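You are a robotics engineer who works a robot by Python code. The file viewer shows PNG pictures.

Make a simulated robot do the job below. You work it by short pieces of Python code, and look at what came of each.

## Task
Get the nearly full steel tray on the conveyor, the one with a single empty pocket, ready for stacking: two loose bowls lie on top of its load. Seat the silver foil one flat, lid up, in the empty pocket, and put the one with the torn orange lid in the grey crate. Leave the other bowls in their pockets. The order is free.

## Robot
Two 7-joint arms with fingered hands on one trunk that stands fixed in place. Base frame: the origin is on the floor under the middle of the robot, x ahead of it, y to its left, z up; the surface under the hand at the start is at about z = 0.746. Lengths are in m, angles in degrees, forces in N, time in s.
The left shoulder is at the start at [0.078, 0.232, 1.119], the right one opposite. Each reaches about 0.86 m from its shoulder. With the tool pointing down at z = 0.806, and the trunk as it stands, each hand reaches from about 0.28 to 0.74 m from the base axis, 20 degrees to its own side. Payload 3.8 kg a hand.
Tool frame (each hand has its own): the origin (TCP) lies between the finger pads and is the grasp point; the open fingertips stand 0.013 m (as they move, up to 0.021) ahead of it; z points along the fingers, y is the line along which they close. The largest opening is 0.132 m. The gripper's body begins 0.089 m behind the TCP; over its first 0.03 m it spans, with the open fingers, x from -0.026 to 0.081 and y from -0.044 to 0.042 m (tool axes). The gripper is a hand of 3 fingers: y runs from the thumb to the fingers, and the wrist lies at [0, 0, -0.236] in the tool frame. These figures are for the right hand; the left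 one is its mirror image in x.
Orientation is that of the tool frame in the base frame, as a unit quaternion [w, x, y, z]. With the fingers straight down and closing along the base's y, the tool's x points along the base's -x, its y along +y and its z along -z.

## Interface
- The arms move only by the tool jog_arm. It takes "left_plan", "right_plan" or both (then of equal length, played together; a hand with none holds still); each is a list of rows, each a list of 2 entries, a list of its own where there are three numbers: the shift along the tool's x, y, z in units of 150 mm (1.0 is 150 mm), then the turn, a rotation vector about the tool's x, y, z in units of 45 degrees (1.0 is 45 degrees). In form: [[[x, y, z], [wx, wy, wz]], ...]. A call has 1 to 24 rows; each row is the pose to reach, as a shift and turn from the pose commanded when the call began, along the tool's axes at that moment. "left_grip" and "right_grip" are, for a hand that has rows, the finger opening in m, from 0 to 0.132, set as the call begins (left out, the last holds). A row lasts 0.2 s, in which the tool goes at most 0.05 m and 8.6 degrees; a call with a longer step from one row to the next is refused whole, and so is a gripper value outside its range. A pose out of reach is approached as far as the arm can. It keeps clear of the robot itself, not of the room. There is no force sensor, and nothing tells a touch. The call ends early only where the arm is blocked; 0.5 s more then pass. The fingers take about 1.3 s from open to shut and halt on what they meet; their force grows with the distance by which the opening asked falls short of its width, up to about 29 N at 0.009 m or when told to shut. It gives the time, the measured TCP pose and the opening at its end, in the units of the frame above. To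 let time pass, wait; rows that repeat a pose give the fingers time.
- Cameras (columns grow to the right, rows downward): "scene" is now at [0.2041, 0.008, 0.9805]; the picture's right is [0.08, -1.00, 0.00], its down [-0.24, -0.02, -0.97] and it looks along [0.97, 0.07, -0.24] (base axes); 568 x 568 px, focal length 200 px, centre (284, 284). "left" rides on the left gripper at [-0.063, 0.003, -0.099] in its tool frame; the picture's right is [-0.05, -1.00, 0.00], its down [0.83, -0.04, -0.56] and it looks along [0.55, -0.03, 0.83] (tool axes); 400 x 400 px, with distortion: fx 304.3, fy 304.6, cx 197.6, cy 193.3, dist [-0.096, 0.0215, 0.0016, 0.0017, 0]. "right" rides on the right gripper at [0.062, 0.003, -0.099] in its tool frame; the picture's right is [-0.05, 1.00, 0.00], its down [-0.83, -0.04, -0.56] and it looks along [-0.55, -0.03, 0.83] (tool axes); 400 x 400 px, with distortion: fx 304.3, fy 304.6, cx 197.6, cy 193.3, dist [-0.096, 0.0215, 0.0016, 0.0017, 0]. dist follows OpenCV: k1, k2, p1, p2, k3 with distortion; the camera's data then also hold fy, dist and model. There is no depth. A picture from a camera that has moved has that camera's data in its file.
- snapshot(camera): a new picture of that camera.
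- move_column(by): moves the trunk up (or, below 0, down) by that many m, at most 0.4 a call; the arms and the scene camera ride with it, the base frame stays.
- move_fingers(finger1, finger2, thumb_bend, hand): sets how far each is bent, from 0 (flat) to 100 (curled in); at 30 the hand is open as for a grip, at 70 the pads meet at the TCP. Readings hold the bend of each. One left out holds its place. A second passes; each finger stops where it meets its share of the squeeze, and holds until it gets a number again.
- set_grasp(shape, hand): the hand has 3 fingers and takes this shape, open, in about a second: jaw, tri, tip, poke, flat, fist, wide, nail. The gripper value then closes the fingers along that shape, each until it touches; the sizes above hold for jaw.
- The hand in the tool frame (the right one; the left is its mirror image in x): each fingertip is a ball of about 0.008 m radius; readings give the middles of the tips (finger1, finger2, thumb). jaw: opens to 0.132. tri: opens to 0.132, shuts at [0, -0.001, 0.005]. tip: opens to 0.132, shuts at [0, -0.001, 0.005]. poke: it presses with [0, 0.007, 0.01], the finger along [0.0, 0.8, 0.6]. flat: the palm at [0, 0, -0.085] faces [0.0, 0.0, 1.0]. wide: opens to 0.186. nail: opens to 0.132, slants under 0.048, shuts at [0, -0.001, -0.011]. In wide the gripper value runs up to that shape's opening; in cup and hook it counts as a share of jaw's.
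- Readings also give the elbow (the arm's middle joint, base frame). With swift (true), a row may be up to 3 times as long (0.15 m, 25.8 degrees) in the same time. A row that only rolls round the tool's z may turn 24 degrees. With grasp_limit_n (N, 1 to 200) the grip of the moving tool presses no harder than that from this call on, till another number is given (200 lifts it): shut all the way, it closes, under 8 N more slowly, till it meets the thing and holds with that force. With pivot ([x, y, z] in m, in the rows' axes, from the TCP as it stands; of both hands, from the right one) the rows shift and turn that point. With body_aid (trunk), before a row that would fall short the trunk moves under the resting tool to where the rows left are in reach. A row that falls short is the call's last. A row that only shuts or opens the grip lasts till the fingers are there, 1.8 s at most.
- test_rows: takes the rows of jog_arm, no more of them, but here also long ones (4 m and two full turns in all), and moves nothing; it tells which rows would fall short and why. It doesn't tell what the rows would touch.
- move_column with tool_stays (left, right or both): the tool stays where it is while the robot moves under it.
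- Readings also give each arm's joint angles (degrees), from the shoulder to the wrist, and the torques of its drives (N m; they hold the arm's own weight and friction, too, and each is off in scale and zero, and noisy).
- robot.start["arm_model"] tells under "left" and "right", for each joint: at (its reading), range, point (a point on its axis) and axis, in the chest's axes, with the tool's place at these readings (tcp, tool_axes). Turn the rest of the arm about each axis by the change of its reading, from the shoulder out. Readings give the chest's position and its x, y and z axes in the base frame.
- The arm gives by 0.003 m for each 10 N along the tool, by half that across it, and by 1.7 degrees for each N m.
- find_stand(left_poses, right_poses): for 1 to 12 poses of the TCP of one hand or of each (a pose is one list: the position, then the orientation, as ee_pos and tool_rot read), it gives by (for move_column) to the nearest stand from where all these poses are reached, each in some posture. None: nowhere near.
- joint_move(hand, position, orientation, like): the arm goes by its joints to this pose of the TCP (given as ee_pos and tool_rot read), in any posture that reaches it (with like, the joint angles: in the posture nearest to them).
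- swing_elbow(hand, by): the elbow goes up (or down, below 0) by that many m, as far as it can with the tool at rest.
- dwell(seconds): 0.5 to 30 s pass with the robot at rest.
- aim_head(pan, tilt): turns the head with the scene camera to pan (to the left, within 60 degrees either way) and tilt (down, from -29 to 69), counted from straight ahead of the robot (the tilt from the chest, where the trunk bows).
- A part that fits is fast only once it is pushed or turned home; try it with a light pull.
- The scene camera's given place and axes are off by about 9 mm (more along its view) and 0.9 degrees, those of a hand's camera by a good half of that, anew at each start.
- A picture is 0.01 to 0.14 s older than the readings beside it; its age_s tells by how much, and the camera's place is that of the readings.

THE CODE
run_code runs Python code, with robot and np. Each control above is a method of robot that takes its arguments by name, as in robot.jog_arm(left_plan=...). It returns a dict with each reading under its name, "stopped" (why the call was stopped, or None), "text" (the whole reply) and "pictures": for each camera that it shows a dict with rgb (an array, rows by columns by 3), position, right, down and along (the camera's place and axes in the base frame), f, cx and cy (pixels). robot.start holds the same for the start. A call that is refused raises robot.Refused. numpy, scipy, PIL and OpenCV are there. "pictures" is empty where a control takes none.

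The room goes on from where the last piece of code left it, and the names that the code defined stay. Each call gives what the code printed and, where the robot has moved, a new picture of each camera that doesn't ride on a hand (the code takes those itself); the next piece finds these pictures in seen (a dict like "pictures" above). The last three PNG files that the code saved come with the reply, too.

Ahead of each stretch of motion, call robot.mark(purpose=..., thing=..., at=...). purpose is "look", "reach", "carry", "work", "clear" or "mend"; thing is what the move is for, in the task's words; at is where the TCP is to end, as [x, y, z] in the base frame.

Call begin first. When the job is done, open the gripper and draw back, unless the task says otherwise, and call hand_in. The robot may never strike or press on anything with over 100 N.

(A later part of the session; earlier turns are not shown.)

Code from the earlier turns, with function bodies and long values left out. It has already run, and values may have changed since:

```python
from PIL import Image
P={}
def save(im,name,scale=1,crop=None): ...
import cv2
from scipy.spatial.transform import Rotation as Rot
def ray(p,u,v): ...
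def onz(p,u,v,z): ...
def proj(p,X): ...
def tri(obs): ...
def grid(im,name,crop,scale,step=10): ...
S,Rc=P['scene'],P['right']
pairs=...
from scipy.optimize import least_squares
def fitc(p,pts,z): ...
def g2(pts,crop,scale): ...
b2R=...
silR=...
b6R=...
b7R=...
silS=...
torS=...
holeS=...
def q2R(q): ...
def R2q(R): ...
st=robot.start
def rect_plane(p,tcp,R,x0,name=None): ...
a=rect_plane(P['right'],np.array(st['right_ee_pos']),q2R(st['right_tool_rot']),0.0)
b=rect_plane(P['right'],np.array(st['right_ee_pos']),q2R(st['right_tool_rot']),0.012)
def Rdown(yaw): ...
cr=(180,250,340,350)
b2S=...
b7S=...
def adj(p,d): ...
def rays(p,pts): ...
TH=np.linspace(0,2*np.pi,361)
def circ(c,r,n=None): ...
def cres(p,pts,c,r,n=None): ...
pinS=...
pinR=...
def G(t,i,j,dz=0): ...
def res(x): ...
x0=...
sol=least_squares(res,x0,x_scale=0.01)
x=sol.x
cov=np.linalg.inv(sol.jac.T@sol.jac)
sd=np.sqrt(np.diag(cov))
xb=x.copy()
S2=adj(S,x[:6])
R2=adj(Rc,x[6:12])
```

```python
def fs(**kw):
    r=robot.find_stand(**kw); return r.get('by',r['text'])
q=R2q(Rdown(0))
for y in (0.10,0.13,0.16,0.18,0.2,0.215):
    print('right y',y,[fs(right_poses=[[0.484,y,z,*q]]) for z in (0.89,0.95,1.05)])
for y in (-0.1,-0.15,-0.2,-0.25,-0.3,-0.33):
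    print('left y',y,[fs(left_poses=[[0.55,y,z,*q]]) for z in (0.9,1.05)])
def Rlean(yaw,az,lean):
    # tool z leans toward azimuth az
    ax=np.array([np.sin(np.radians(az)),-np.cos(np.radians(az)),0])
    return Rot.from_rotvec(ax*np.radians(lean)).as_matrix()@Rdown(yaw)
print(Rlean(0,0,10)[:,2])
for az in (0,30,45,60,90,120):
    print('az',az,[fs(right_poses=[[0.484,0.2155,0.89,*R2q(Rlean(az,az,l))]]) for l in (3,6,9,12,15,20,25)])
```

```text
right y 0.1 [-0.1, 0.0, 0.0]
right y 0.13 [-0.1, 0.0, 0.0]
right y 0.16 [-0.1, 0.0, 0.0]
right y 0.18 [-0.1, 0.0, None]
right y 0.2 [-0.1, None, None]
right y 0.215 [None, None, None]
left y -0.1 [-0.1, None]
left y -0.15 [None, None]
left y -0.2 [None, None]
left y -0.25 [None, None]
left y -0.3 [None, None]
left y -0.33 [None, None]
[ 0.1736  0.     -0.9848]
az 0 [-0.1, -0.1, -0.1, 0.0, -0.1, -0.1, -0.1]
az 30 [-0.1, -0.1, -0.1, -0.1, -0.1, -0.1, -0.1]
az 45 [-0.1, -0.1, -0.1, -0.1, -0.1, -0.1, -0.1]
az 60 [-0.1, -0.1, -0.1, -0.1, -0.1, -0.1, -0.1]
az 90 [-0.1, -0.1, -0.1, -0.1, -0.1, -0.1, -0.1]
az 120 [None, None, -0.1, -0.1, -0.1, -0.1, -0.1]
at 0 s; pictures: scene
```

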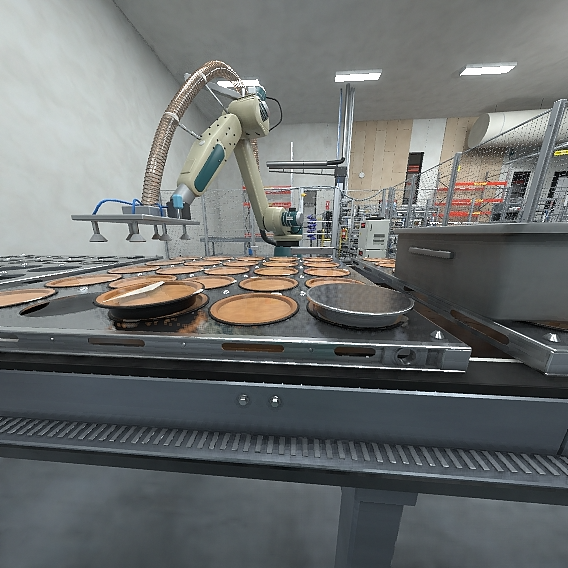

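```python
AM=robot.start['arm_model']
cur=dict(robot.start)
def chestT(r): return np.array(r['chest position']),np.array(r['chest axes']).T
print(chestT(cur))
def fk(hand,q,ch=None,full=False):
    m=AM[hand]; R=np.eye(3); t=np.zeros(3); pts=[]
    for i in range(7):
        a=np.array(m['axis'][i]); a=a/np.linalg.norm(a); p=np.array(m['point'][i])
        pts.append(R@p+t)
        Ri=Rot.from_rotvec(a*np.radians(q[i]-m['at'][i])).as_matrix()
        t=R@(p-Ri@p)+t; R=R@Ri
    cp,cR=ch if ch else chestT(cur)
    X=cR@(R@np.array(m['tcp'])+t)+cp; RR=cR@R@np.array(m['tool_axes']).T
    if full: return X,RR,np.array([cR@p+cp for p in pts])
    return X,RR
print(fk('right',cur['right_joint angles'],full=True))
def ik(hand,X,R,q0,ch=None,w=1e-4):
    rg=np.array(AM[hand]['range']); q0=np.clip(q0,rg[:,0]+.01,rg[:,1]-.01)
    def f(q):
        x,r=fk(hand,q,ch); return np.concatenate([(x-X),Rot.from_matrix(r@R.T).as_rotvec()*.2,w*np.radians(q-q0)])
    s=least_squares(f,q0,bounds=(rg[:,0],rg[:,1]))
    return s.x,np.linalg.norm(s.fun[:6])
def mkrows(hand,poses,r=None):
    r=r or cur
    p0=np.array(r[hand+'_ee_pos']);R0=q2R(r[hand+'_tool_rot'])
    return [[list(map(float,R0.T@(np.array(p)-p0)/.15)),list(map(float,np.degrees(Rot.from_matrix(R0.T@R).as_rotvec())/45))] for p,R in poses]
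for yaw,az,l in((0,0,0),(45,45,6),(45,45,12),(45,45,20)):
    R=Rlean(yaw,az,l)
    print(yaw,az,l,ik('right',np.array([.484,.2155,.89]),R,np.array(cur['right_joint angles'])))
    t=robot.test_rows(right_plan=mkrows('right',[([.45,.1,1.05],R),([.484,.2155,.97],R),([.484,.2155,.89],R)]))
    print(t['text'])
```

```text
(array([0.0336, 0.0014, 1.1007]), array([[ 0.9148,  0.    ,  0.4039],
       [ 0.    ,  1.    ,  0.    ],
       [-0.4039,  0.    ,  0.9148]]))
(array([ 0.3571, -0.1028,  1.2383]), array([[-1.    , -0.0002,  0.0011],
       [-0.0003,  1.    , -0.0004],
       [-0.0011, -0.0004, -1.    ]]), array([[ 0.0519, -0.1725,  1.0926],
       [ 0.0756, -0.2302,  1.1222],
       [ 0.1383, -0.2755,  1.1802],
       [ 0.2904, -0.3556,  1.3295],
       [ 0.3248, -0.2831,  1.3885],
       [ 0.3568, -0.1027,  1.4747],
       [ 0.3569, -0.1028,  1.4197]]))
0 0 0 (array([129.1067,  -2.2773, -89.8703,  39.7504, 110.0766, -83.7355, -22.7796]), np.float64(2.6952533656913803e-07))
every row is in reach
right fingertips at the last pose, as now bent (base frame): [[0.471, 0.29, 0.884], [0.495, 0.291, 0.884], [0.483, 0.141, 0.885]]
45 45 6 (array([127.7862,   4.5696, -87.5339,  54.429 , 103.393 , -77.2635, -59.3905]), np.float64(1.7458882252150013e-07))
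every row is in reach
right fingertips at the last pose, as now bent (base frame): [[0.423, 0.261, 0.883], [0.44, 0.278, 0.886], [0.537, 0.164, 0.885]]
45 45 12 (array([127.2791,   9.497 , -87.6701,  65.3103,  98.0092, -70.9958, -52.3936]), np.float64(1.074281827275817e-07))
every row is in reach
right fingertips at the last pose, as now bent (base frame): [[0.423, 0.261, 0.882], [0.44, 0.278, 0.887], [0.537, 0.164, 0.885]]
45 45 20 (array([126.4519,  14.5073, -88.2537,  76.9541,  89.0009, -63.9561, -43.0397]), np.float64(6.759321119254155e-08))
every row is in reach
right fingertips at the last pose, as now bent (base frame): [[0.424, 0.262, 0.88], [0.44, 0.278, 0.889], [0.537, 0.165, 0.885]]
at 0 s; pictures: scene
```

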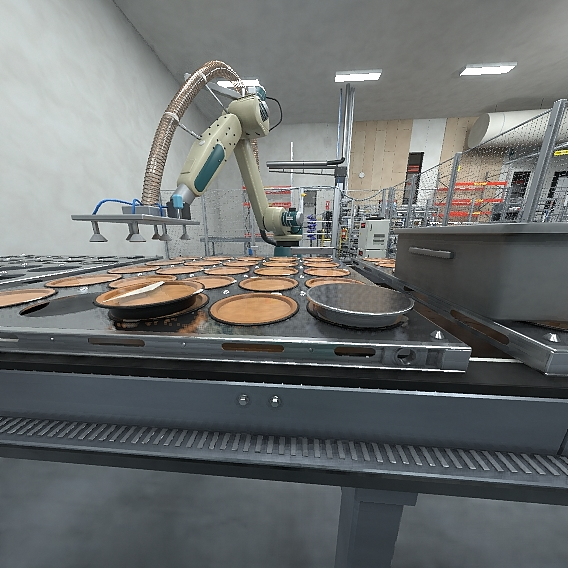

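```python
q=np.array(cur['right_joint angles'])
p0=np.array(cur['right_ee_pos'])
for s in np.linspace(0.1,1,10):
    X=p0+(np.array([.484,.2155,.99])-p0)*s
    q,e=ik('right',X,Rdown(36*s),q); _,_,pts=fk('right',q,full=True)
    print(X,q.round(0),'elbow',pts[3],round(e,4))
q,e=ik('right',np.array([.484,.2155,.89]),Rdown(36),q); print(q,fk('right',q,full=True)[2])
print('crate far-left top',tri([(S2,392.5,229),(R2,138,292)]))
for z in (0.99,1.0,1.01):
    print(z,[onz(R2,u,v,z) for u,v in((0,150.5),(90,145),(108,154),(139,290),(30,293.5),(0,158),(92,153),(101,158),(132.5,288),(30,290.5))])
print('bottom',[onz(R2,u,v,.87) for u,v in((30,127.5),(110,121.5),(119,126),(25,248),(120,246))])
for uv in ((568,222),(520,223),(480,224),(440,226),(400,228.3)):
    o,d=ray(S2,*uv); print(uv,o+d*(-0.25-o[1])/d[1],o+d*(0.48-o[0])/d[0])
```

```text
[ 0.3697 -0.0727  1.2141] [ 150.   57.  -71.   94.  132. -111.  -13.] elbow [ 0.3038 -0.3364  1.3258] 0.0
[ 0.3824 -0.0407  1.1892] [ 148.   52.  -72.   93.  129. -108.  -15.] elbow [ 0.3196 -0.3127  1.3184] 0.0
[ 0.3951 -0.0086  1.1643] [ 146.   47.  -73.   91.  126. -105.  -18.] elbow [ 0.3339 -0.2867  1.3091] 0.0
[0.4078 0.0234 1.1394] [ 144.   42.  -74.   87.  123. -102.  -22.] elbow [ 0.3461 -0.2588  1.2981] 0.0
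[0.4205 0.0554 1.1145] [ 142.   36.  -75.   83.  120. -100.  -26.] elbow [ 0.3555 -0.2291  1.2854] 0.0
[0.4332 0.0874 1.0896] [141.  30. -76.  78. 117. -98. -31.] elbow [ 0.3616 -0.1977  1.2711] 0.0
[0.4459 0.1194 1.0647] [139.  24. -77.  71. 114. -97. -36.] elbow [ 0.3639 -0.1645  1.2551] 0.0
[0.4586 0.1515 1.0398] [138.  17. -79.  62. 112. -95. -43.] elbow [ 0.3613 -0.1287  1.2372] 0.0
[0.4713 0.1835 1.0149] [137.   9. -80.  50. 111. -95. -51.] elbow [ 0.3516 -0.0884  1.2168] 0.0
[0.484  0.2155 0.99  ] [137.  -3. -81.  31. 109. -95. -63.] elbow [ 0.3264 -0.0362  1.1902] 0.0
[127.4196  -2.3362 -85.6598  39.7569 105.335  -85.4755 -58.2181] [[ 0.0519 -0.1725  1.0926]
 [ 0.0794 -0.2318  1.1148]
 [ 0.1631 -0.1846  1.1252]
 [ 0.3452 -0.049   1.142 ]
 [ 0.4076  0.0287  1.1423]
 [ 0.484   0.2155  1.1264]
 [ 0.484   0.2155  1.0714]]
crate far-left top (array([ 0.742 , -0.2307,  0.9854]), [0.0007, 0.0007])
0.99 [array([ 0.4467, -0.3692,  0.99  ]), array([ 0.447 , -0.2452,  0.99  ]), array([ 0.461 , -0.2245,  0.99  ]), array([ 0.7303, -0.2268,  0.99  ]), array([ 0.7372, -0.4363,  0.99  ]), array([ 0.4576, -0.3737,  0.99  ]), array([ 0.4583, -0.2452,  0.99  ]), array([ 0.4662, -0.235 ,  0.99  ]), array([ 0.7244, -0.2376,  0.99  ]), array([ 0.7285, -0.4329,  0.99  ])]
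1.0 [array([ 0.4423, -0.3615,  1.    ]), array([ 0.4426, -0.2411,  1.    ]), array([ 0.4562, -0.221 ,  1.    ]), array([ 0.7178, -0.2233,  1.    ]), array([ 0.7245, -0.4268,  1.    ]), array([ 0.4528, -0.3659,  1.    ]), array([ 0.4536, -0.2411,  1.    ]), array([ 0.4612, -0.2311,  1.    ]), array([ 0.7121, -0.2337,  1.    ]), array([ 0.716 , -0.4234,  1.    ])]
1.01 [array([ 0.4379, -0.3539,  1.01  ]), array([ 0.4382, -0.2369,  1.01  ]), array([ 0.4513, -0.2175,  1.01  ]), array([ 0.7052, -0.2197,  1.01  ]), array([ 0.7118, -0.4172,  1.01  ]), array([ 0.4481, -0.3582,  1.01  ]), array([ 0.4488, -0.237 ,  1.01  ]), array([ 0.4562, -0.2273,  1.01  ]), array([ 0.6997, -0.2298,  1.01  ]), array([ 0.7036, -0.414 ,  1.01  ])]
bottom [array([ 0.4616, -0.3903,  0.87  ]), array([ 0.4606, -0.2516,  0.87  ]), array([ 0.4692, -0.2382,  0.87  ]), array([ 0.7339, -0.5024,  0.87  ]), array([ 0.7347, -0.2872,  0.87  ])]
(568, 222) [ 0.4258 -0.25    0.9873] [ 0.48   -0.3143  0.9898]
(520, 223) [ 0.4683 -0.25    0.9882] [ 0.48   -0.2616  0.9887]
(480, 224) [ 0.5207 -0.25    0.9891] [ 0.48   -0.2165  0.9876]
(440, 226) [ 0.602  -0.25    0.9887] [ 0.48   -0.1705  0.9853]
(400, 228.3) [ 0.7467 -0.25    0.9873] [ 0.48   -0.1232  0.9825]
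at 0 s; pictures: none, as the robot has not moved
```

```python
from scipy.interpolate import PchipInterpolator, CubicSpline
from scipy.spatial.transform import Slerp
def path(hand,wps,Rend=None,n=None,step=0.04,rspan=(0,1),r=None,ease=True):
    r=r or cur
    p0=np.array(r[hand+'_ee_pos']);R0=q2R(r[hand+'_tool_rot'])
    W=np.array([p0]+[np.array(w,float) for w in wps]); d=np.r_[0,np.cumsum(np.linalg.norm(np.diff(W,axis=0),axis=1))]
    f=PchipInterpolator(d,W); ss=np.linspace(0,d[-1],400); C=f(ss); L=np.r_[0,np.cumsum(np.linalg.norm(np.diff(C,axis=0),axis=1))]
    Rend=R0 if Rend is None else Rend
    rv=Rot.from_matrix(R0.T@Rend).as_rotvec()
    def build(n):
        t=np.linspace(0,1,2001); v=np.minimum(1,np.minimum(t,1-t)/0.2+0.15) if ease else np.ones_like(t)
        s=np.r_[0,np.cumsum((v[1:]+v[:-1])/2)]; s/=s[-1]
        u=np.interp(np.arange(1,n+1)/n,t,s); out=[]
        for a in u:
            b=np.clip((a-rspan[0])/(rspan[1]-rspan[0]),0,1)
            out.append((f(np.interp(a*L[-1],L,ss)),R0@Rot.from_rotvec(rv*b).as_matrix()))
        return out
    def ok(o,st):
        pp,RR=p0,R0
        for p,R in o:
            if np.linalg.norm(p-pp)>st or np.degrees(Rot.from_matrix(RR.T@R).magnitude())>8.2: return False
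            pp,RR=p,R
        return True
    if n: o=build(n); assert ok(o,0.0495); return o
    for n in range(1,25):
        o=build(n)
        if ok(o,step): return o
    raise Exception('too long')
def show(r,hands=('left','right')):
    print('t',r['t'],'stopped',r['stopped'])
    for h in hands:
        print(h,r[h+'_ee_pos'],r[h+'_tool_rot'],'w',r[h+'_gripper_width'],'bend',r[h+'_bend'],'\n  tips',r[h+'_fingertips'],'\n  q',r[h+'_joint angles'],'elbow',r[h+'_elbow'],'\n  tq',r[h+'_joint torques'])
    print('chest',r['chest position'])
def snap(c):
    return robot.snapshot(camera=c)['pictures'][c]
YR=36
pr=path('right',[[.43,.07,1.10],[.468,.203,.99]],Rdown(YR))
pl=path('left',[[.29,.32,1.19]],n=len(pr))
print(len(pr))
t=robot.test_rows(right_plan=mkrows('right',pr+[([.484,.2155,.94],Rdown(YR)),([.484,.2155,.89],Rdown(YR))]),left_plan=mkrows('left',pl+pl[-1:]*2))
print(t['text'])
```

```text
13
left hand would fall short: row 10, 11, 12, 13, 14, 15 (row 10: joint 1, 6 at its end (1 is at the shoulder); short by 0.004 m and 0.0 degrees; another posture of the arm reaches the last pose; with body_aid the robot looks for a place from which the rows are in reach)
left fingertips at the last pose, as now bent (base frame): [[0.302, 0.394, 1.185], [0.278, 0.394, 1.185], [0.29, 0.245, 1.187]]
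right fingertips at the last pose, as now bent (base frame): [[0.43, 0.269, 0.884], [0.449, 0.283, 0.884], [0.528, 0.156, 0.885]]
at 0 s; pictures: scene
```

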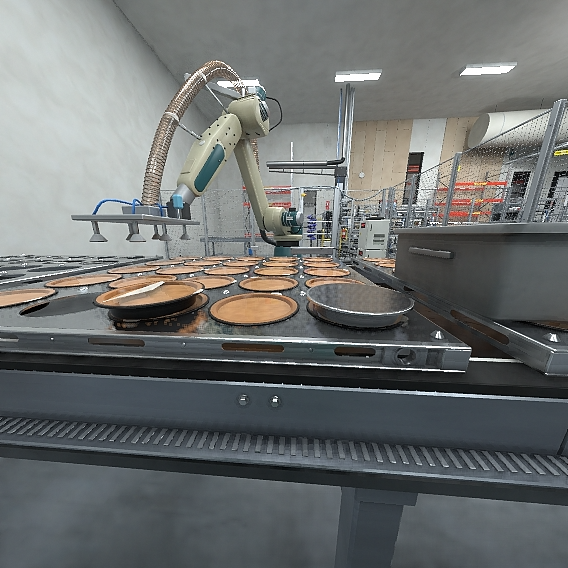

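```python
pl=path('left',[[.31,.33,1.11]],n=len(pr))
t=robot.test_rows(right_plan=mkrows('right',pr+[([.484,.2155,.94],Rdown(YR)),([.484,.2155,.89],Rdown(YR))]),left_plan=mkrows('left',pl+pl[-1:]*2))
print(t['text'])
if 'every row is in reach' in t['text'] and 'fall short' not in t['text']:
    robot.mark(purpose='reach',thing='bowl with the torn orange lid',at=[0.484,0.2155,0.893])
    cur=robot.set_grasp(shape='wide',hand='right'); show(cur,['right'])
    pr=path('right',[[.43,.07,1.10],[.468,.203,.99]],Rdown(YR)); pl=path('left',[[.31,.33,1.11]],n=len(pr))
    cur=robot.jog_arm(right_plan=mkrows('right',pr),left_plan=mkrows('left',pl),right_grip=0.175); show(cur)
    R1=snap('right'); S1=snap('scene'); c1=dict(cur)
    save(R1['rgb'],'r.png',2.5); save(S1['rgb'],'s.png',4,(0,150,330,370))
```

```text
every row is in reach
left fingertips at the last pose, as now bent (base frame): [[0.322, 0.404, 1.105], [0.298, 0.404, 1.105], [0.31, 0.255, 1.107]]
right fingertips at the last pose, as now bent (base frame): [[0.43, 0.269, 0.884], [0.449, 0.283, 0.884], [0.528, 0.156, 0.885]]
t 0.9 stopped None
right [0.357, -0.1047, 1.239] [0.0, 0.001, 1.0, 0.0] w 0.1854 bend [2.0, 2.0, 0.0] 
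  tips [[0.012, 0.1019, -0.0122], [-0.0119, 0.1023, -0.0123], [-0.0003, -0.1014, -0.0152]] 
  q [151.2, 60.6, -68.9, 93.4, 133.8, -115.2, -10.1] elbow [0.2895, -0.3584, 1.3301] 
  tq [10.86, 1.27, 3.95, -2.91, 0.06, -0.08, 0.0]
chest [0.0336, 0.0014, 1.1007]
t 4.0 stopped None
left [0.3109, 0.3299, 1.1116] [0.0, 0.0, 1.0, -0.001] w 0.1321 bend [30.0, 30.0, 30.0] 
  tips [[-0.0119, 0.0739, 0.0053], [0.0116, 0.0738, 0.0048], [0.0003, -0.0747, 0.0037]] 
  q [122.6, 108.1, -56.0, 124.2, -50.9, 112.3, -35.6] elbow [0.1323, 0.5339, 1.2173] 
  tq [4.83, 0.82, 4.09, -3.24, -0.03, -0.06, 0.14]
right [0.4665, 0.2046, 0.988] [-0.001, -0.31, 0.951, 0.0] w 0.1757 bend [10.0, 10.0, 0.0] 
  tips [[0.0122, 0.0951, -0.0084], [-0.0123, 0.094, -0.0081], [0.0002, -0.0957, -0.0113]] 
  q [135.2, 3.5, -78.3, 45.5, 107.1, -94.4, -54.8] elbow [0.3449, -0.0681, 1.1936] 
  tq [15.47, 7.99, 3.99, -1.11, 0.01, -0.01, 0.05]
chest [0.0339, -0.0007, 1.0993]
at 4 s; pictures: scene, r.png, s.png
```

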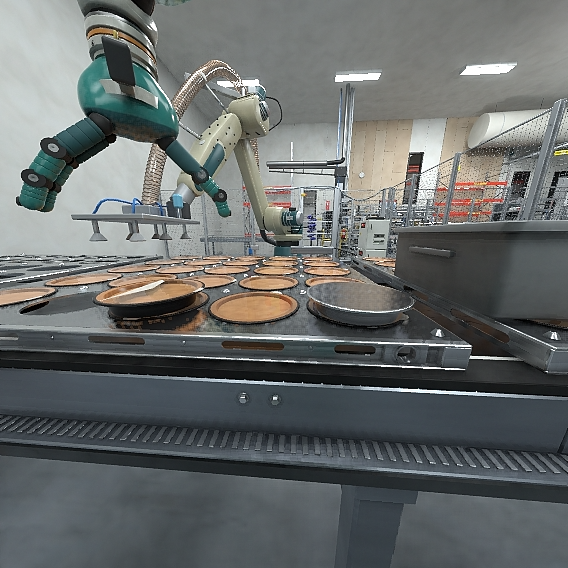

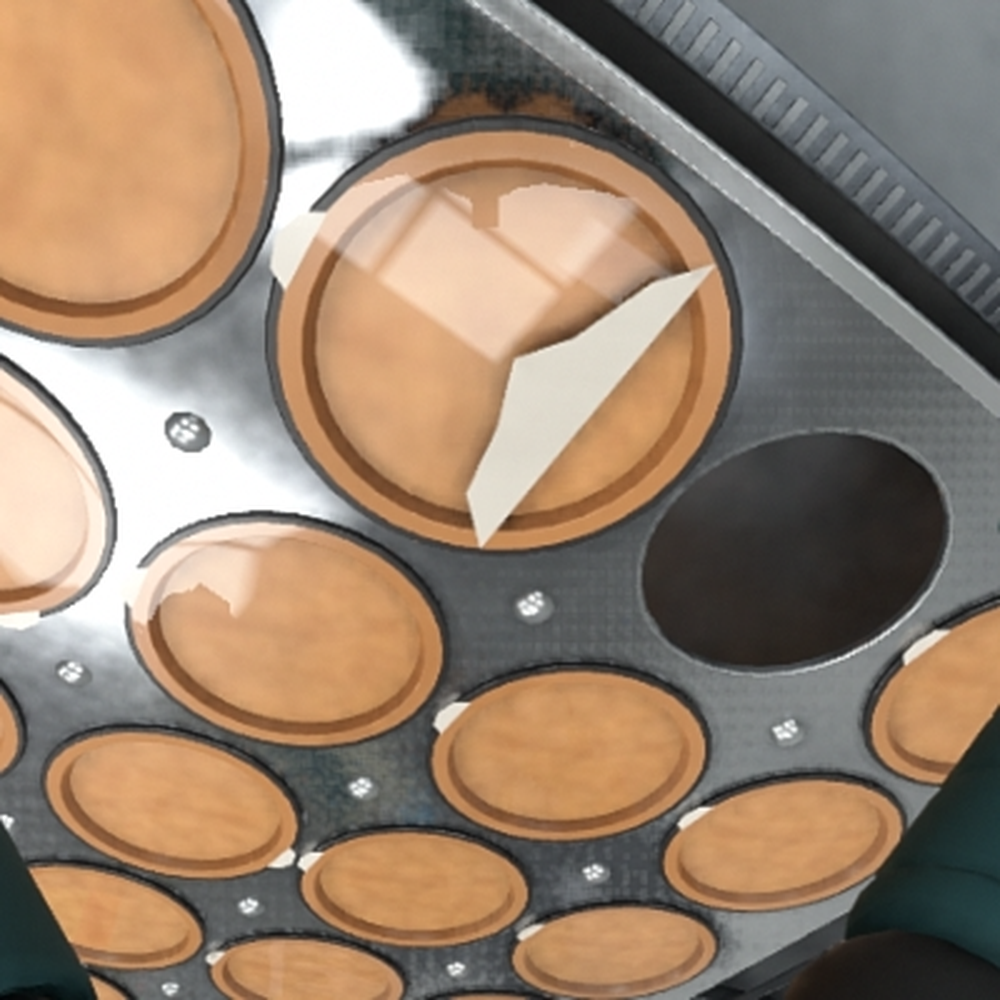

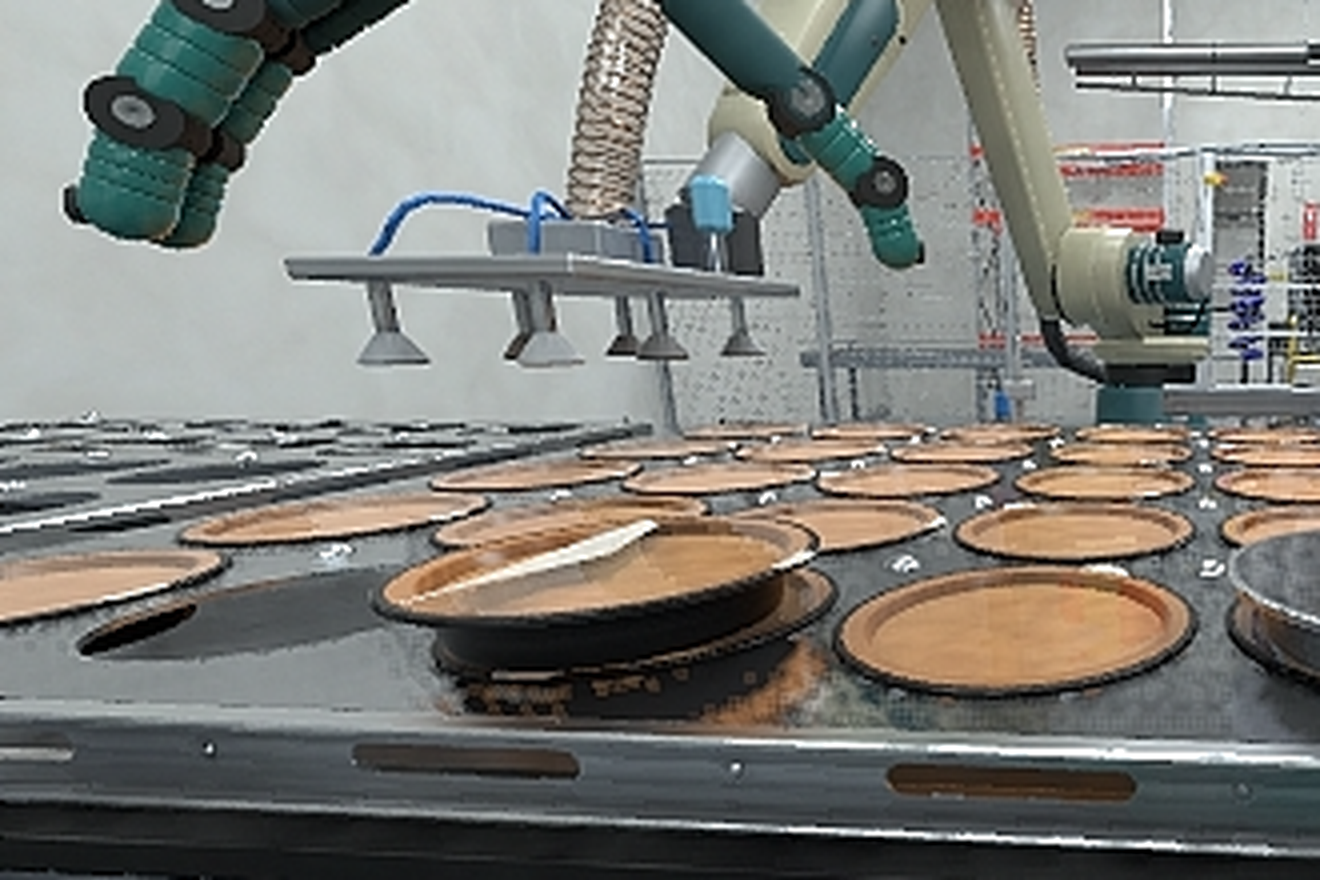

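```python
def edgepts(p,c,r,n=None,arcs=((0,360),),step=10,w=5,pol=0,ch=None):
    # subpixel edges along normals to the projected circle; pol=+1: brighter outside
    im=p['rgb'].astype(np.float32); g=im.mean(2) if ch is None else im@np.array(ch,np.float32)
    U=proj(p,circ(np.array(c),r,n)); cc=proj(p,np.array(c))[0]; out=[]
    for a0,a1 in arcs:
        for a in range(a0,a1,step):
            i=a%360; t=U[(i+1)%360]-U[(i-1)%360]; t/=np.linalg.norm(t); nn=np.array([t[1],-t[0]])
            if nn@(U[i]-cc)<0: nn=-nn
            s=np.arange(-w,w+.01,.25); pr=0
            Q=U[i]+s[:,None]*nn
            if Q.min()<2 or Q.max()>im.shape[0]-3: continue
            for k in(-1,0,1):
                QQ=(Q+k*t).astype(np.float32); pr=pr+cv2.remap(g,QQ[:,:1],QQ[:,1:],cv2.INTER_CUBIC)[:,0]
            d=np.gradient(pr); d=np.abs(d) if pol==0 else d*pol
            out.append(Q[d.argmax()])
    return np.array(out)
def overlay(p,name,crop,scale,curves=(),pts=()):
    from PIL import ImageDraw
    I=Image.fromarray(p['rgb']).crop(crop); I=I.resize((int(I.width*scale),int(I.height*scale)),Image.BICUBIC); D=ImageDraw.Draw(I)
    f=lambda U:[((u-crop[0]+.5)*scale,(v-crop[1]+.5)*scale) for u,v in U]
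    for C in curves:
        for x,y in f(proj(p,C))[::4]: D.point((x,y),fill=(0,255,0)); D.point((x+1,y),fill=(0,255,0))
    for x,y in f(pts): D.ellipse([x-2,y-2,x+2,y+2],fill=(255,0,0))
    I.save(name)
t=xb[12:17]
overlay(R1,'a.png',(0,0,400,400),3.5,[circ(xb[25:28],.0685),circ(G(t,0,3),.0607),circ(G(t,0,1,.002),.0685),circ(G(t,1,2,.002),.0685),circ(G(t,1,3,.002),.0685)])
grid(S1['rgb'],'b.png',(0,150,250,230),6)
for k in range(3):
    X=np.array(c1['right_ee_pos'])+q2R(c1['right_tool_rot'])@np.array(c1['right_fingertips'][k]); print(X,proj(S1,X),proj(adj(S1,xb[:6]),X))
print({k:v for k,v in S1.items() if k!='rgb'})
```

```text
[0.4006 0.2742 0.9965] [[ 40.378  216.5816]] [[ 21.0608 209.2507]]
[0.4211 0.2878 0.9961] [[ 52.2559 218.5812]] [[ 34.9825 211.7526]]
[0.5228 0.1272 0.9992] [[223.3574 221.0044]] [[216.8608 215.6838]]
{'position': array([0.2038, 0.0079, 0.9782]), 'right': array([ 0.0757, -0.9971,  0.    ]), 'down': array([-0.2379, -0.018 , -0.9711]), 'along': array([ 0.9683,  0.0735, -0.2386]), 'f': 200.0, 'cx': 284.0, 'cy': 284.0, 'age_s': 0.02}
at 4 s; pictures: a.png, b.png
```

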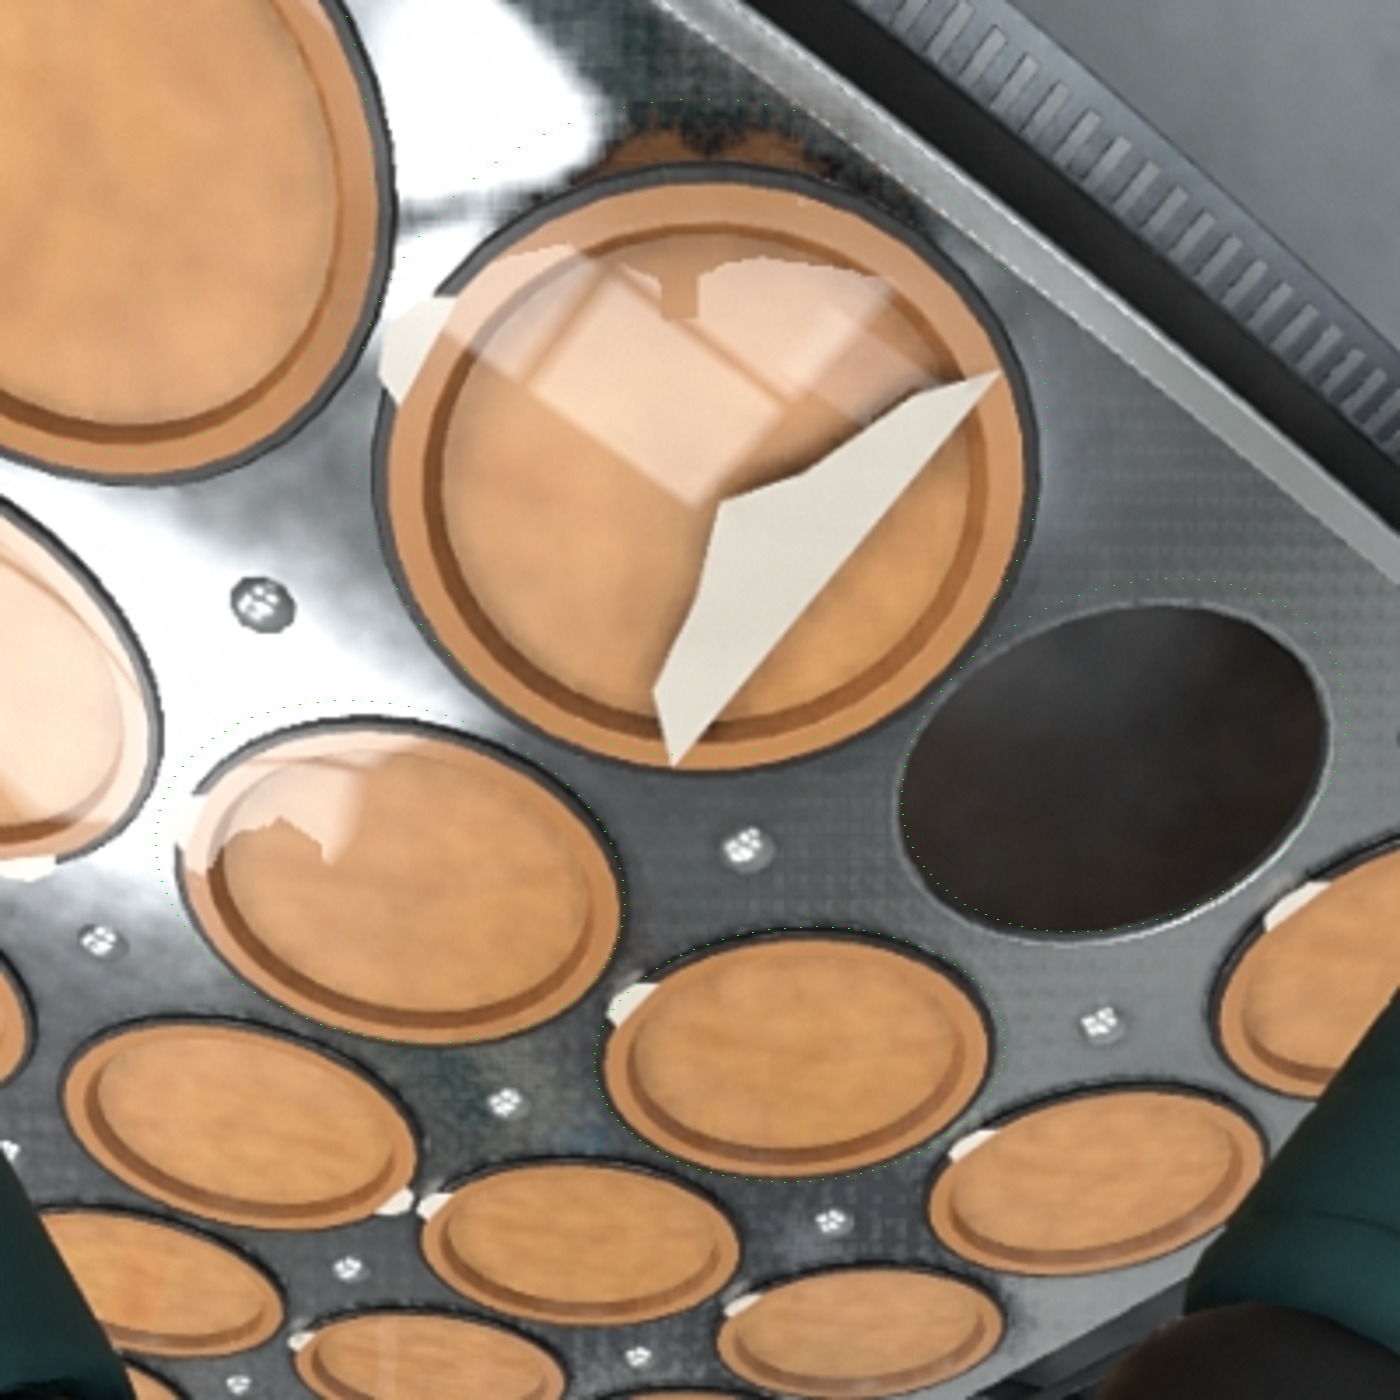

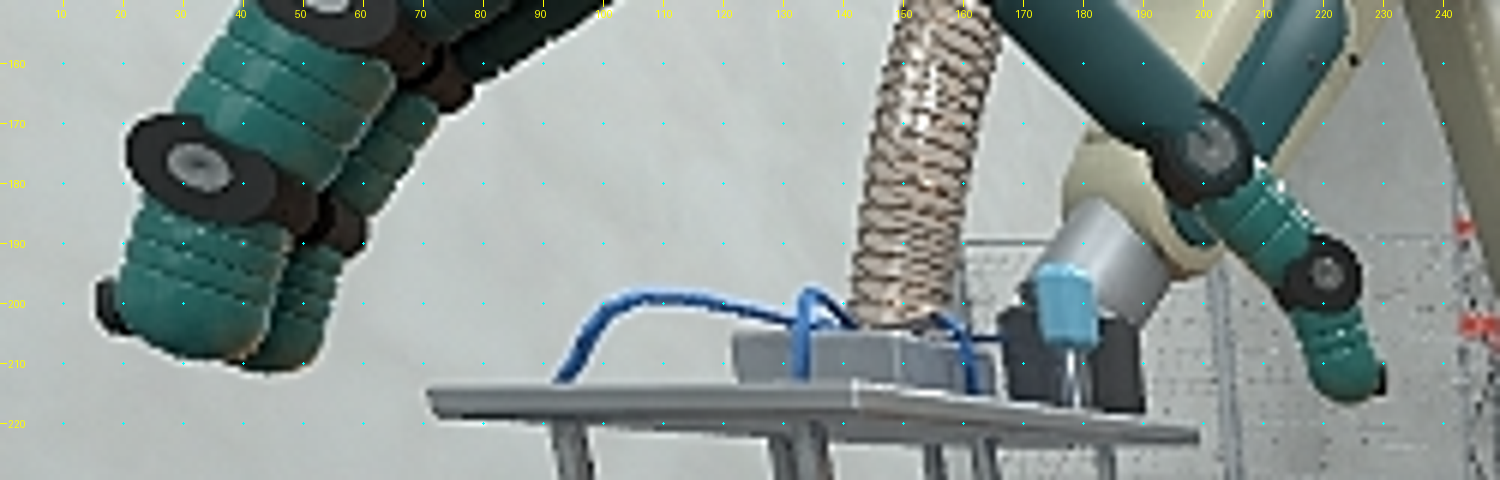

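```python
cr=(0,0,400,400)
torR1=g2([(372,470),(385,385),(440,285),(520,212),(620,172),(720,160),(830,178),(920,228),(990,310),(1030,400),(1040,480),(1020,580),(965,665),(880,732),(790,765),(700,773),(600,757),(510,712),(430,635),(385,550)],cr,3.5)
holeR1=g2([(897,800),(915,735),(970,670),(1050,622),(1160,602),(1250,622),(1312,675),(1330,745),(1305,820),(1240,882),(1160,922),(1070,935),(985,918),(920,872)],cr,3.5)
b01R1=g2([(360,20),(388,110),(398,210),(385,305),(335,395),(255,458),(150,487),(60,478),(10,460)],cr,3.5)
b12R1=g2([(178,870),(200,785),(270,733),(365,714),(470,733),(565,790),(620,865),(622,935),(570,1005),(450,1044),(330,1025),(230,960)],cr,3.5)
b13R1=g2([(603,1065),(660,975),(730,938),(815,926),(910,947),(975,995),(995,1055),(960,1120),(880,1163),(785,1178),(690,1162),(625,1120)],cr,3.5)
b14R1=g2([(928,1195),(1000,1122),(1070,1092),(1150,1083),(1230,1102),(1268,1160),(1225,1225),(1140,1262),(1050,1274),(970,1256)],cr,3.5)
pinR1=dict(zip([(0,1),(0,2),(0,3),(1,1),(1,2),(1,3),(2,2),(2,3)],g2([(263,604),(748,850),(1102,1026),(103,942),(507,1104),(833,1223),(348,1269),(639,1357)],cr,3.5)))
def adjc(p,d,e=None):
    # correction in the camera's own frame
    B=np.array([p['right'],p['down'],p['along']]).T
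    dd=np.r_[B@d[:3],B@d[3:6]]
    if e is not None: dd=dd+e
    return adj(p,dd)
def tipsW(c,h): return np.array(c[h+'_ee_pos'])+np.array(c[h+'_fingertips'])@q2R(c[h+'_tool_rot']).T
names=dict(dS=6,dR=6,e0=6,e1=6,eS1=3,t=5,R0=1,dzp=1,sil=6,tor=5,hr=1,X=12,off=10)
def unpack(x,names):
    o={};i=0
    for k,n in names.items(): o[k]=x[i:i+n] if n>1 else x[i]; i+=n
    return o
tipS1=[(31.5,199.3),(42.5,202.5),(223.7,211)]
tipR0=[(369.5,143.5),(353,189.5),(10,186)]
def res2(x,detail=False):
    v=unpack(x,names); t=v['t']; R0=v['R0']; sil=v['sil']; tor=v['tor']; off=v['off'].reshape(-1,2)
    s=adjc(S,v['dS']); s1=adjc(S1,v['dS'],np.r_[v['eS1'],0,0,0]); r=adjc(Rc,v['dR'],v['e0']); r1=adjc(R1,v['dR'],v['e1']); rr=adjc(Rc,v['dR'])
    o={'pr':np.r_[v['dS'][:3]/[.005,.005,.008],v['dS'][3:]/np.radians(.6),v['dR'][:3]/[.003,.003,.005],v['dR'][3:]/np.radians(.35),v['e0'][:3]/.0007,v['e0'][3:]/np.radians(.12),v['e1'][:3]/.0007,v['e1'][3:]/np.radians(.12),v['eS1']/.0007,v['off']/.001,(v['dzp']-.002)/.002]}
    for nm,p,D in(('pS',s,pinS),('pR',r,pinR),('pR1',r1,pinR1)):
        o[nm]=np.concatenate([(proj(p,G(t,i+.5,j+.5,v['dzp']))[0]-uv)/.6 for (i,j),uv in D.items()])
    oi={(0,1):0,(1,1):1,(1,0):1,(1,2):2,(1,3):3,(1,4):4}
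    for k,(p,pts,ij) in enumerate(((s,b2S,(0,1)),(s,b7S,(1,1)),(r,b2R,(0,1)),(r,b6R,(1,0)),(r,b7R,(1,1)),(r1,b01R1,(0,1)),(r1,b12R1,(1,2)),(r1,b13R1,(1,3)),(r1,b14R1,(1,4)))):
        o['b%d'%k]=cres(p,pts,G(t,*ij,0.002)+np.r_[off[oi[ij]],0],R0)/.8
    o['hS']=cres(s,holeS,G(t,0,3),v['hr'])/.7; o['hR1']=cres(r1,holeR1,G(t,0,3),v['hr'])/.7
    o['sS']=cres(s,silS,sil[:3],sil[5],sil[3:5])/.6;o['sR']=cres(r,silR,sil[:3],sil[5],sil[3:5])/.6
    o['tS']=cres(s,torS,tor[:3],R0,tor[3:5])/.8; o['tR1']=cres(r1,torR1,tor[:3],R0,tor[3:5])/.8
    o['X']=np.concatenate([np.r_[proj(s,X)[0]-pairs[k][0],proj(r,X)[0]-pairs[k][1]]/.8 for k,X in zip(['corner','cone','bolt1','bolt2'],v['X'].reshape(-1,3))])
    o['tipS']=((proj(s1,tipsW(c1,'right'))-tipS1)/np.array([[1.5],[2],[.8]])).ravel()
    o['tipR']=((proj(rr,tipsW(st,'right'))-tipR0)/4).ravel()
    return o if detail else np.concatenate(list(o.values()))
x0=np.r_[np.zeros(27),xb[12:31],xb[31:],np.zeros(10)]
sol=least_squares(res2,x0,x_scale=0.01); V=unpack(sol.x,names); SD=unpack(np.sqrt(np.diag(np.linalg.inv(sol.jac.T@sol.jac))),names)
for k in V: print(k,V[k],'+-',SD[k])
D=res2(sol.x,True); print({k:round(float(np.sqrt((a**2).mean())),2) for k,a in D.items()}); print(D['tipS'],D['tipR'],D['pr'][:12])
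print('hole',G(V['t'],0,3))
```

```text
dS [-0.0049  0.0086  0.0086 -0.0113  0.0067 -0.0009] +- [0.0014 0.0011 0.0011 0.0018 0.0037 0.0015]
dR [ 0.0059  0.0003 -0.0023 -0.0052  0.0065 -0.0044] +- [0.0009 0.0009 0.0011 0.002  0.0025 0.0032]
e0 [-0.0001  0.0001  0.0002  0.0007 -0.     -0.0001] +- [0.0007 0.0007 0.0007 0.0018 0.0017 0.0017]
e1 [-0.0001  0.     -0.0004 -0.0003 -0.0007  0.001 ] +- [0.0006 0.0006 0.0006 0.0017 0.0017 0.0017]
eS1 [-0.0001  0.0002 -0.0004] +- [0.0007 0.0007 0.0007]
t [ 0.5073 -0.0729  0.855  -0.0007  0.1525] +- [0.0016 0.0013 0.0012 0.0037 0.0006]
R0 0.07057235143570047 +- 0.0002949270887417743
dzp 0.0015596324549022164 +- 0.0004030515291800626
sil [ 0.4911 -0.0705  0.884  -0.0022  0.0041  0.0714] +- [0.0015 0.0011 0.0012 0.0053 0.0052 0.0004]
tor [ 0.4902  0.2302  0.8833  0.0063 -0.0108] +- [0.0011 0.0011 0.0011 0.0063 0.0059]
hr 0.06271447062509639 +- 0.0003384340246296978
X [ 0.407  -0.1667  0.8559  0.4293 -0.1473  0.858   0.3893  0.0708  0.7907  0.3892  0.0351  0.7914] +- [0.0019 0.0017 0.0017 0.002  0.0017 0.0018 0.002  0.0014 0.0026 0.002  0.0013 0.0025]
off [ 0.0007  0.0012  0.0005  0.0005  0.0003 -0.0007 -0.0004 -0.0003 -0.0007  0.0001] +- [0.0004 0.0004 0.0006 0.0005 0.0005 0.0004 0.0005 0.0005 0.0006 0.0007]
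{'pr': 0.69, 'pS': 0.45, 'pR': 0.46, 'pR1': 0.55, 'b0': 0.42, 'b1': 0.45, 'b2': 0.45, 'b3': 0.5, 'b4': 0.4, 'b5': 1.17, 'b6': 0.76, 'b7': 0.92, 'b8': 0.82, 'hS': 0.51, 'hR1': 1.25, 'sS': 0.62, 'sR': 0.74, 'tS': 0.54, 'tR1': 0.92, 'X': 0.16, 'tipS': 0.75, 'tipR': 0.4}
[-0.6818  1.1571  0.5756  0.9332 -0.3678 -0.5059] [ 0.2729  0.0651  0.4586  0.8014 -0.173  -0.0178] [-0.9833  1.7105  1.075  -1.0751  0.6391 -0.0869  1.9759  0.091  -0.467  -0.8513  1.0648 -0.7206]
hole [0.5077 0.3846 0.855 ]
at 4 s; pictures: none, as the robot has not moved
```

```python
r1=adjc(R1,V['dR'],V['e1']); tor=V['tor'][:3].copy()
for uv in g2([(455,297),(420,298),(380,345),(398,405)],(0,0,400,400),3.5):
    d=onz(r1,*uv,tor[2]+.001)-tor; print(np.degrees(np.arctan2(d[1],d[0])),np.linalg.norm(d[:2]))
YR=40
pr=path('right',[[.487,.227,.935],[.490,.230,.905],[.490,.230,.880]],Rdown(YR),step=0.025,rspan=(0,.6))
print(len(pr),[p for p,_ in pr])
t=robot.test_rows(right_plan=mkrows('right',pr+[([.49,.23,.91],Rdown(YR)),([.485,.21,.95],Rdown(YR))])); print(t['text'])
print(ik('right',np.array([.49,.23,.88]),Rdown(YR),np.array(cur['right_joint angles'])))
```

```text
-100.03773535273281 0.06724072980124787
-96.2843334667132 0.07226481375568114
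-86.46850075669613 0.07458485322275173
-78.20099287731219 0.0675044247431763
6 [array([0.4722, 0.2109, 0.9782]), array([0.4807, 0.2202, 0.9593]), array([0.4865, 0.2265, 0.9381]), array([0.4895, 0.2295, 0.9157]), array([0.49  , 0.23  , 0.8929]), array([0.49, 0.23, 0.88])]
every row is in reach
right fingertips at the last pose, as now bent (base frame): [[0.416, 0.274, 0.959], [0.434, 0.29, 0.959], [0.548, 0.136, 0.962]]
(array([127.0633, -11.118 , -83.1721,  23.2219, 102.7082, -87.6241, -69.712 ]), np.float64(2.8179291971462654e-07))
at 4 s; pictures: scene
```

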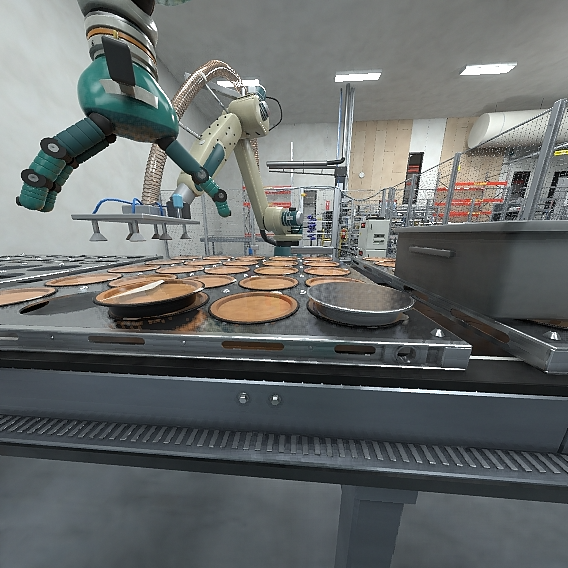

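```python
RG=Rlean(YR,YR,3)
pr=path('right',[[.487,.227,.935],[.490,.230,.905],[.490,.230,.881]],RG,step=0.025,rspan=(0,.6))
cur=robot.jog_arm(right_plan=mkrows('right',pr)); show(cur,['right'])
R2p=snap('right'); S2p=snap('scene'); c2=dict(cur)
def tipc(c,h): 
    return [circ(X,.008) for X in tipsW(c,h)]
s=adjc(S2p,V['dS']); r=adjc(R2p,V['dR'])
overlay(s,'s.png',(30,220,260,350),6,[circ(tor,V['R0'])],proj(s,tipsW(cur,'right')))
overlay(r,'r.png',(0,0,400,400),2.5,[circ(tor,V['R0'])],proj(r,tipsW(cur,'right')))
```

```text
t 5.6 stopped None
right [0.4916, 0.2295, 0.8835] [0.026, -0.343, 0.939, 0.009] w 0.1757 bend [10.0, 10.0, 0.0] 
  tips [[0.0122, 0.0951, -0.0084], [-0.0123, 0.094, -0.0081], [0.0002, -0.0957, -0.0113]] 
  q [126.7, -4.3, -84.6, 37.6, 102.2, -82.8, -62.5] elbow [0.3406, -0.0422, 1.1365] 
  tq [15.7, 6.63, 3.45, -1.32, 0.03, 0.0, -0.04]
chest [0.0335, -0.0003, 1.1008]
at 6 s; pictures: scene, s.png, r.png
```

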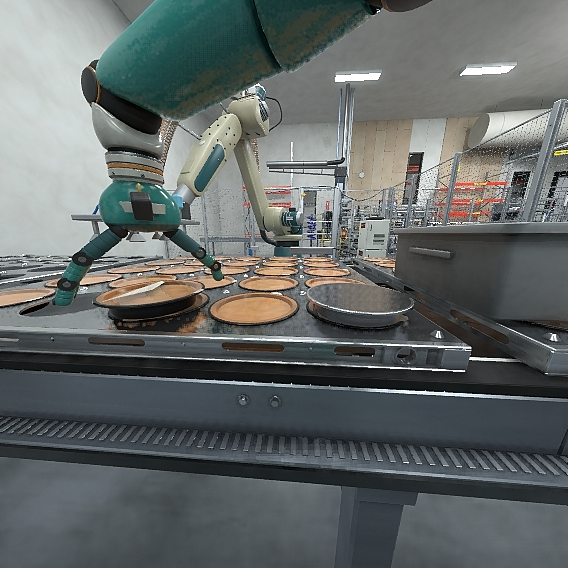

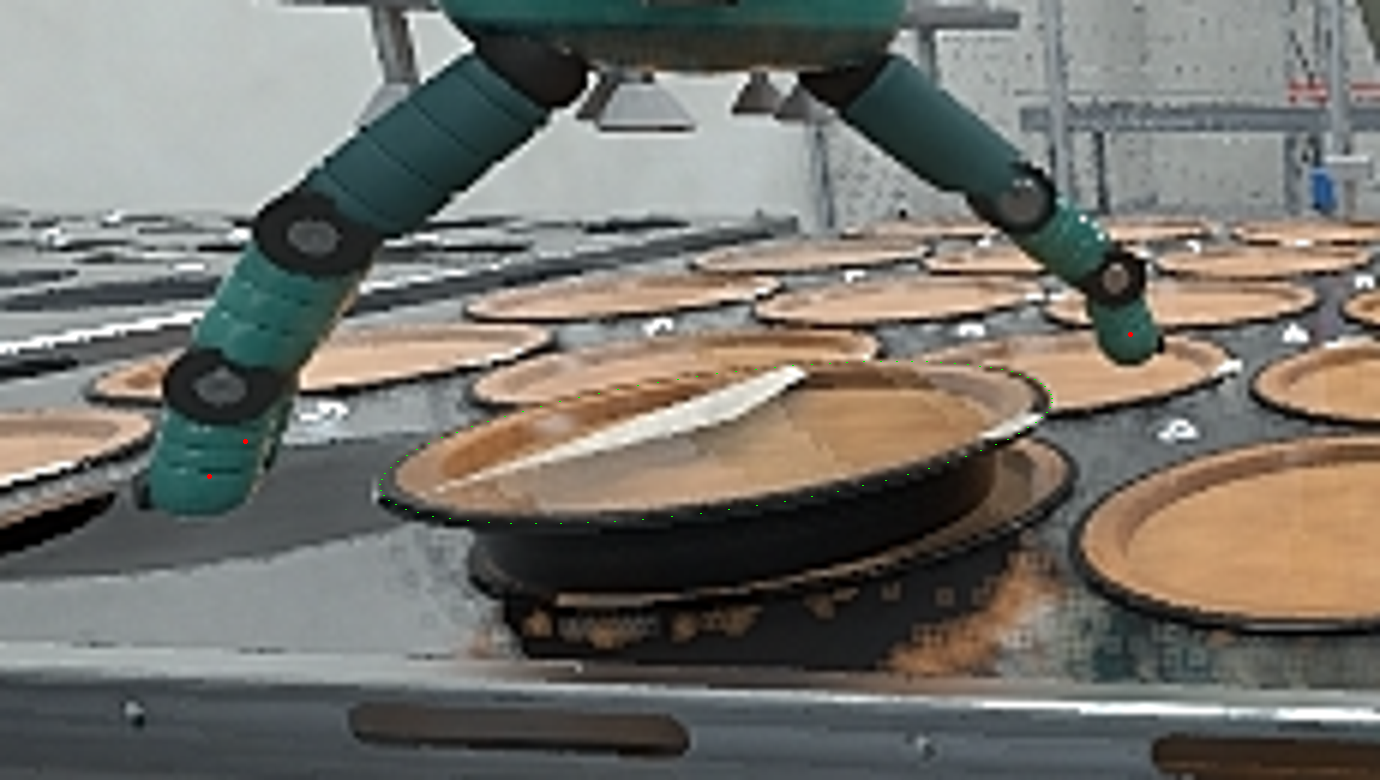

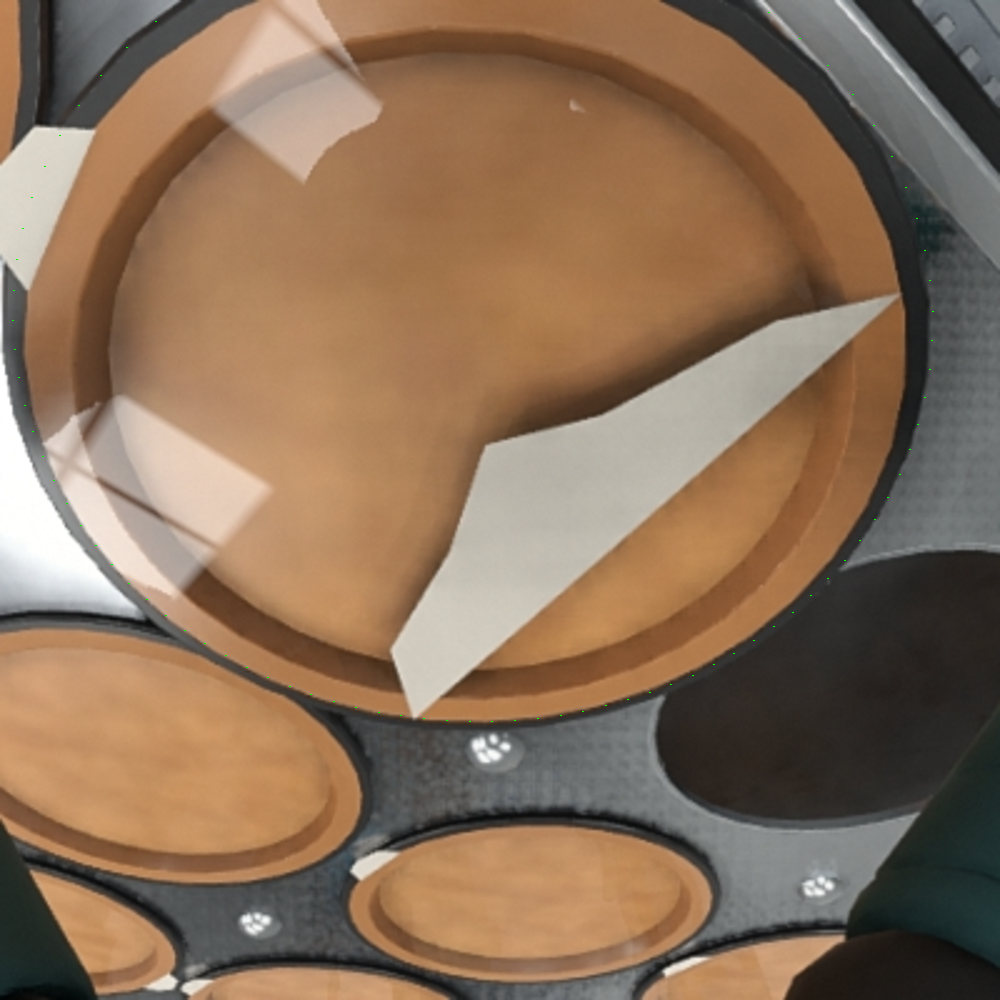

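```python
pr=[([.4905,.230,.879],q2R(cur['right_tool_rot']))]
cur=robot.jog_arm(right_plan=mkrows('right',pr),right_grip=0.158)
cur=robot.jog_arm(right_plan=[[[0,0,0],[0,0,0]]],right_grip=0.0,grasp_limit_n=12); show(cur,['right'])
R3p=snap('right'); S3p=snap('scene'); c3=dict(cur)
s=adjc(S3p,V['dS']); r=adjc(R3p,V['dR'])
overlay(s,'s.png',(30,220,260,350),6,[circ(tor,V['R0'])],proj(s,tipsW(cur,'right')))
overlay(r,'r.png',(0,0,400,400),2.5,[circ(tor,V['R0'])],proj(r,tipsW(cur,'right')))
print(tipsW(cur,'right'))
```

```text
t 7.7 stopped None
right [0.489, 0.2305, 0.8786] [0.026, -0.343, 0.939, 0.01] w 0.1378 bend [28.0, 28.0, 26.0] 
  tips [[0.0121, 0.0755, 0.0033], [-0.0129, 0.0758, 0.0049], [0.0003, -0.0792, 0.0018]] 
  q [126.3, -4.3, -84.7, 38.0, 101.9, -82.5, -62.1] elbow [0.3395, -0.0443, 1.1325] 
  tq [15.59, 7.17, 3.07, -0.93, -0.15, -0.02, 0.04]
chest [0.0335, -0.0003, 1.1008]
[[0.4312 0.2806 0.8747]
 [0.4502 0.2969 0.8745]
 [0.5399 0.1698 0.8767]]
at 8 s; pictures: scene, s.png, r.png
```

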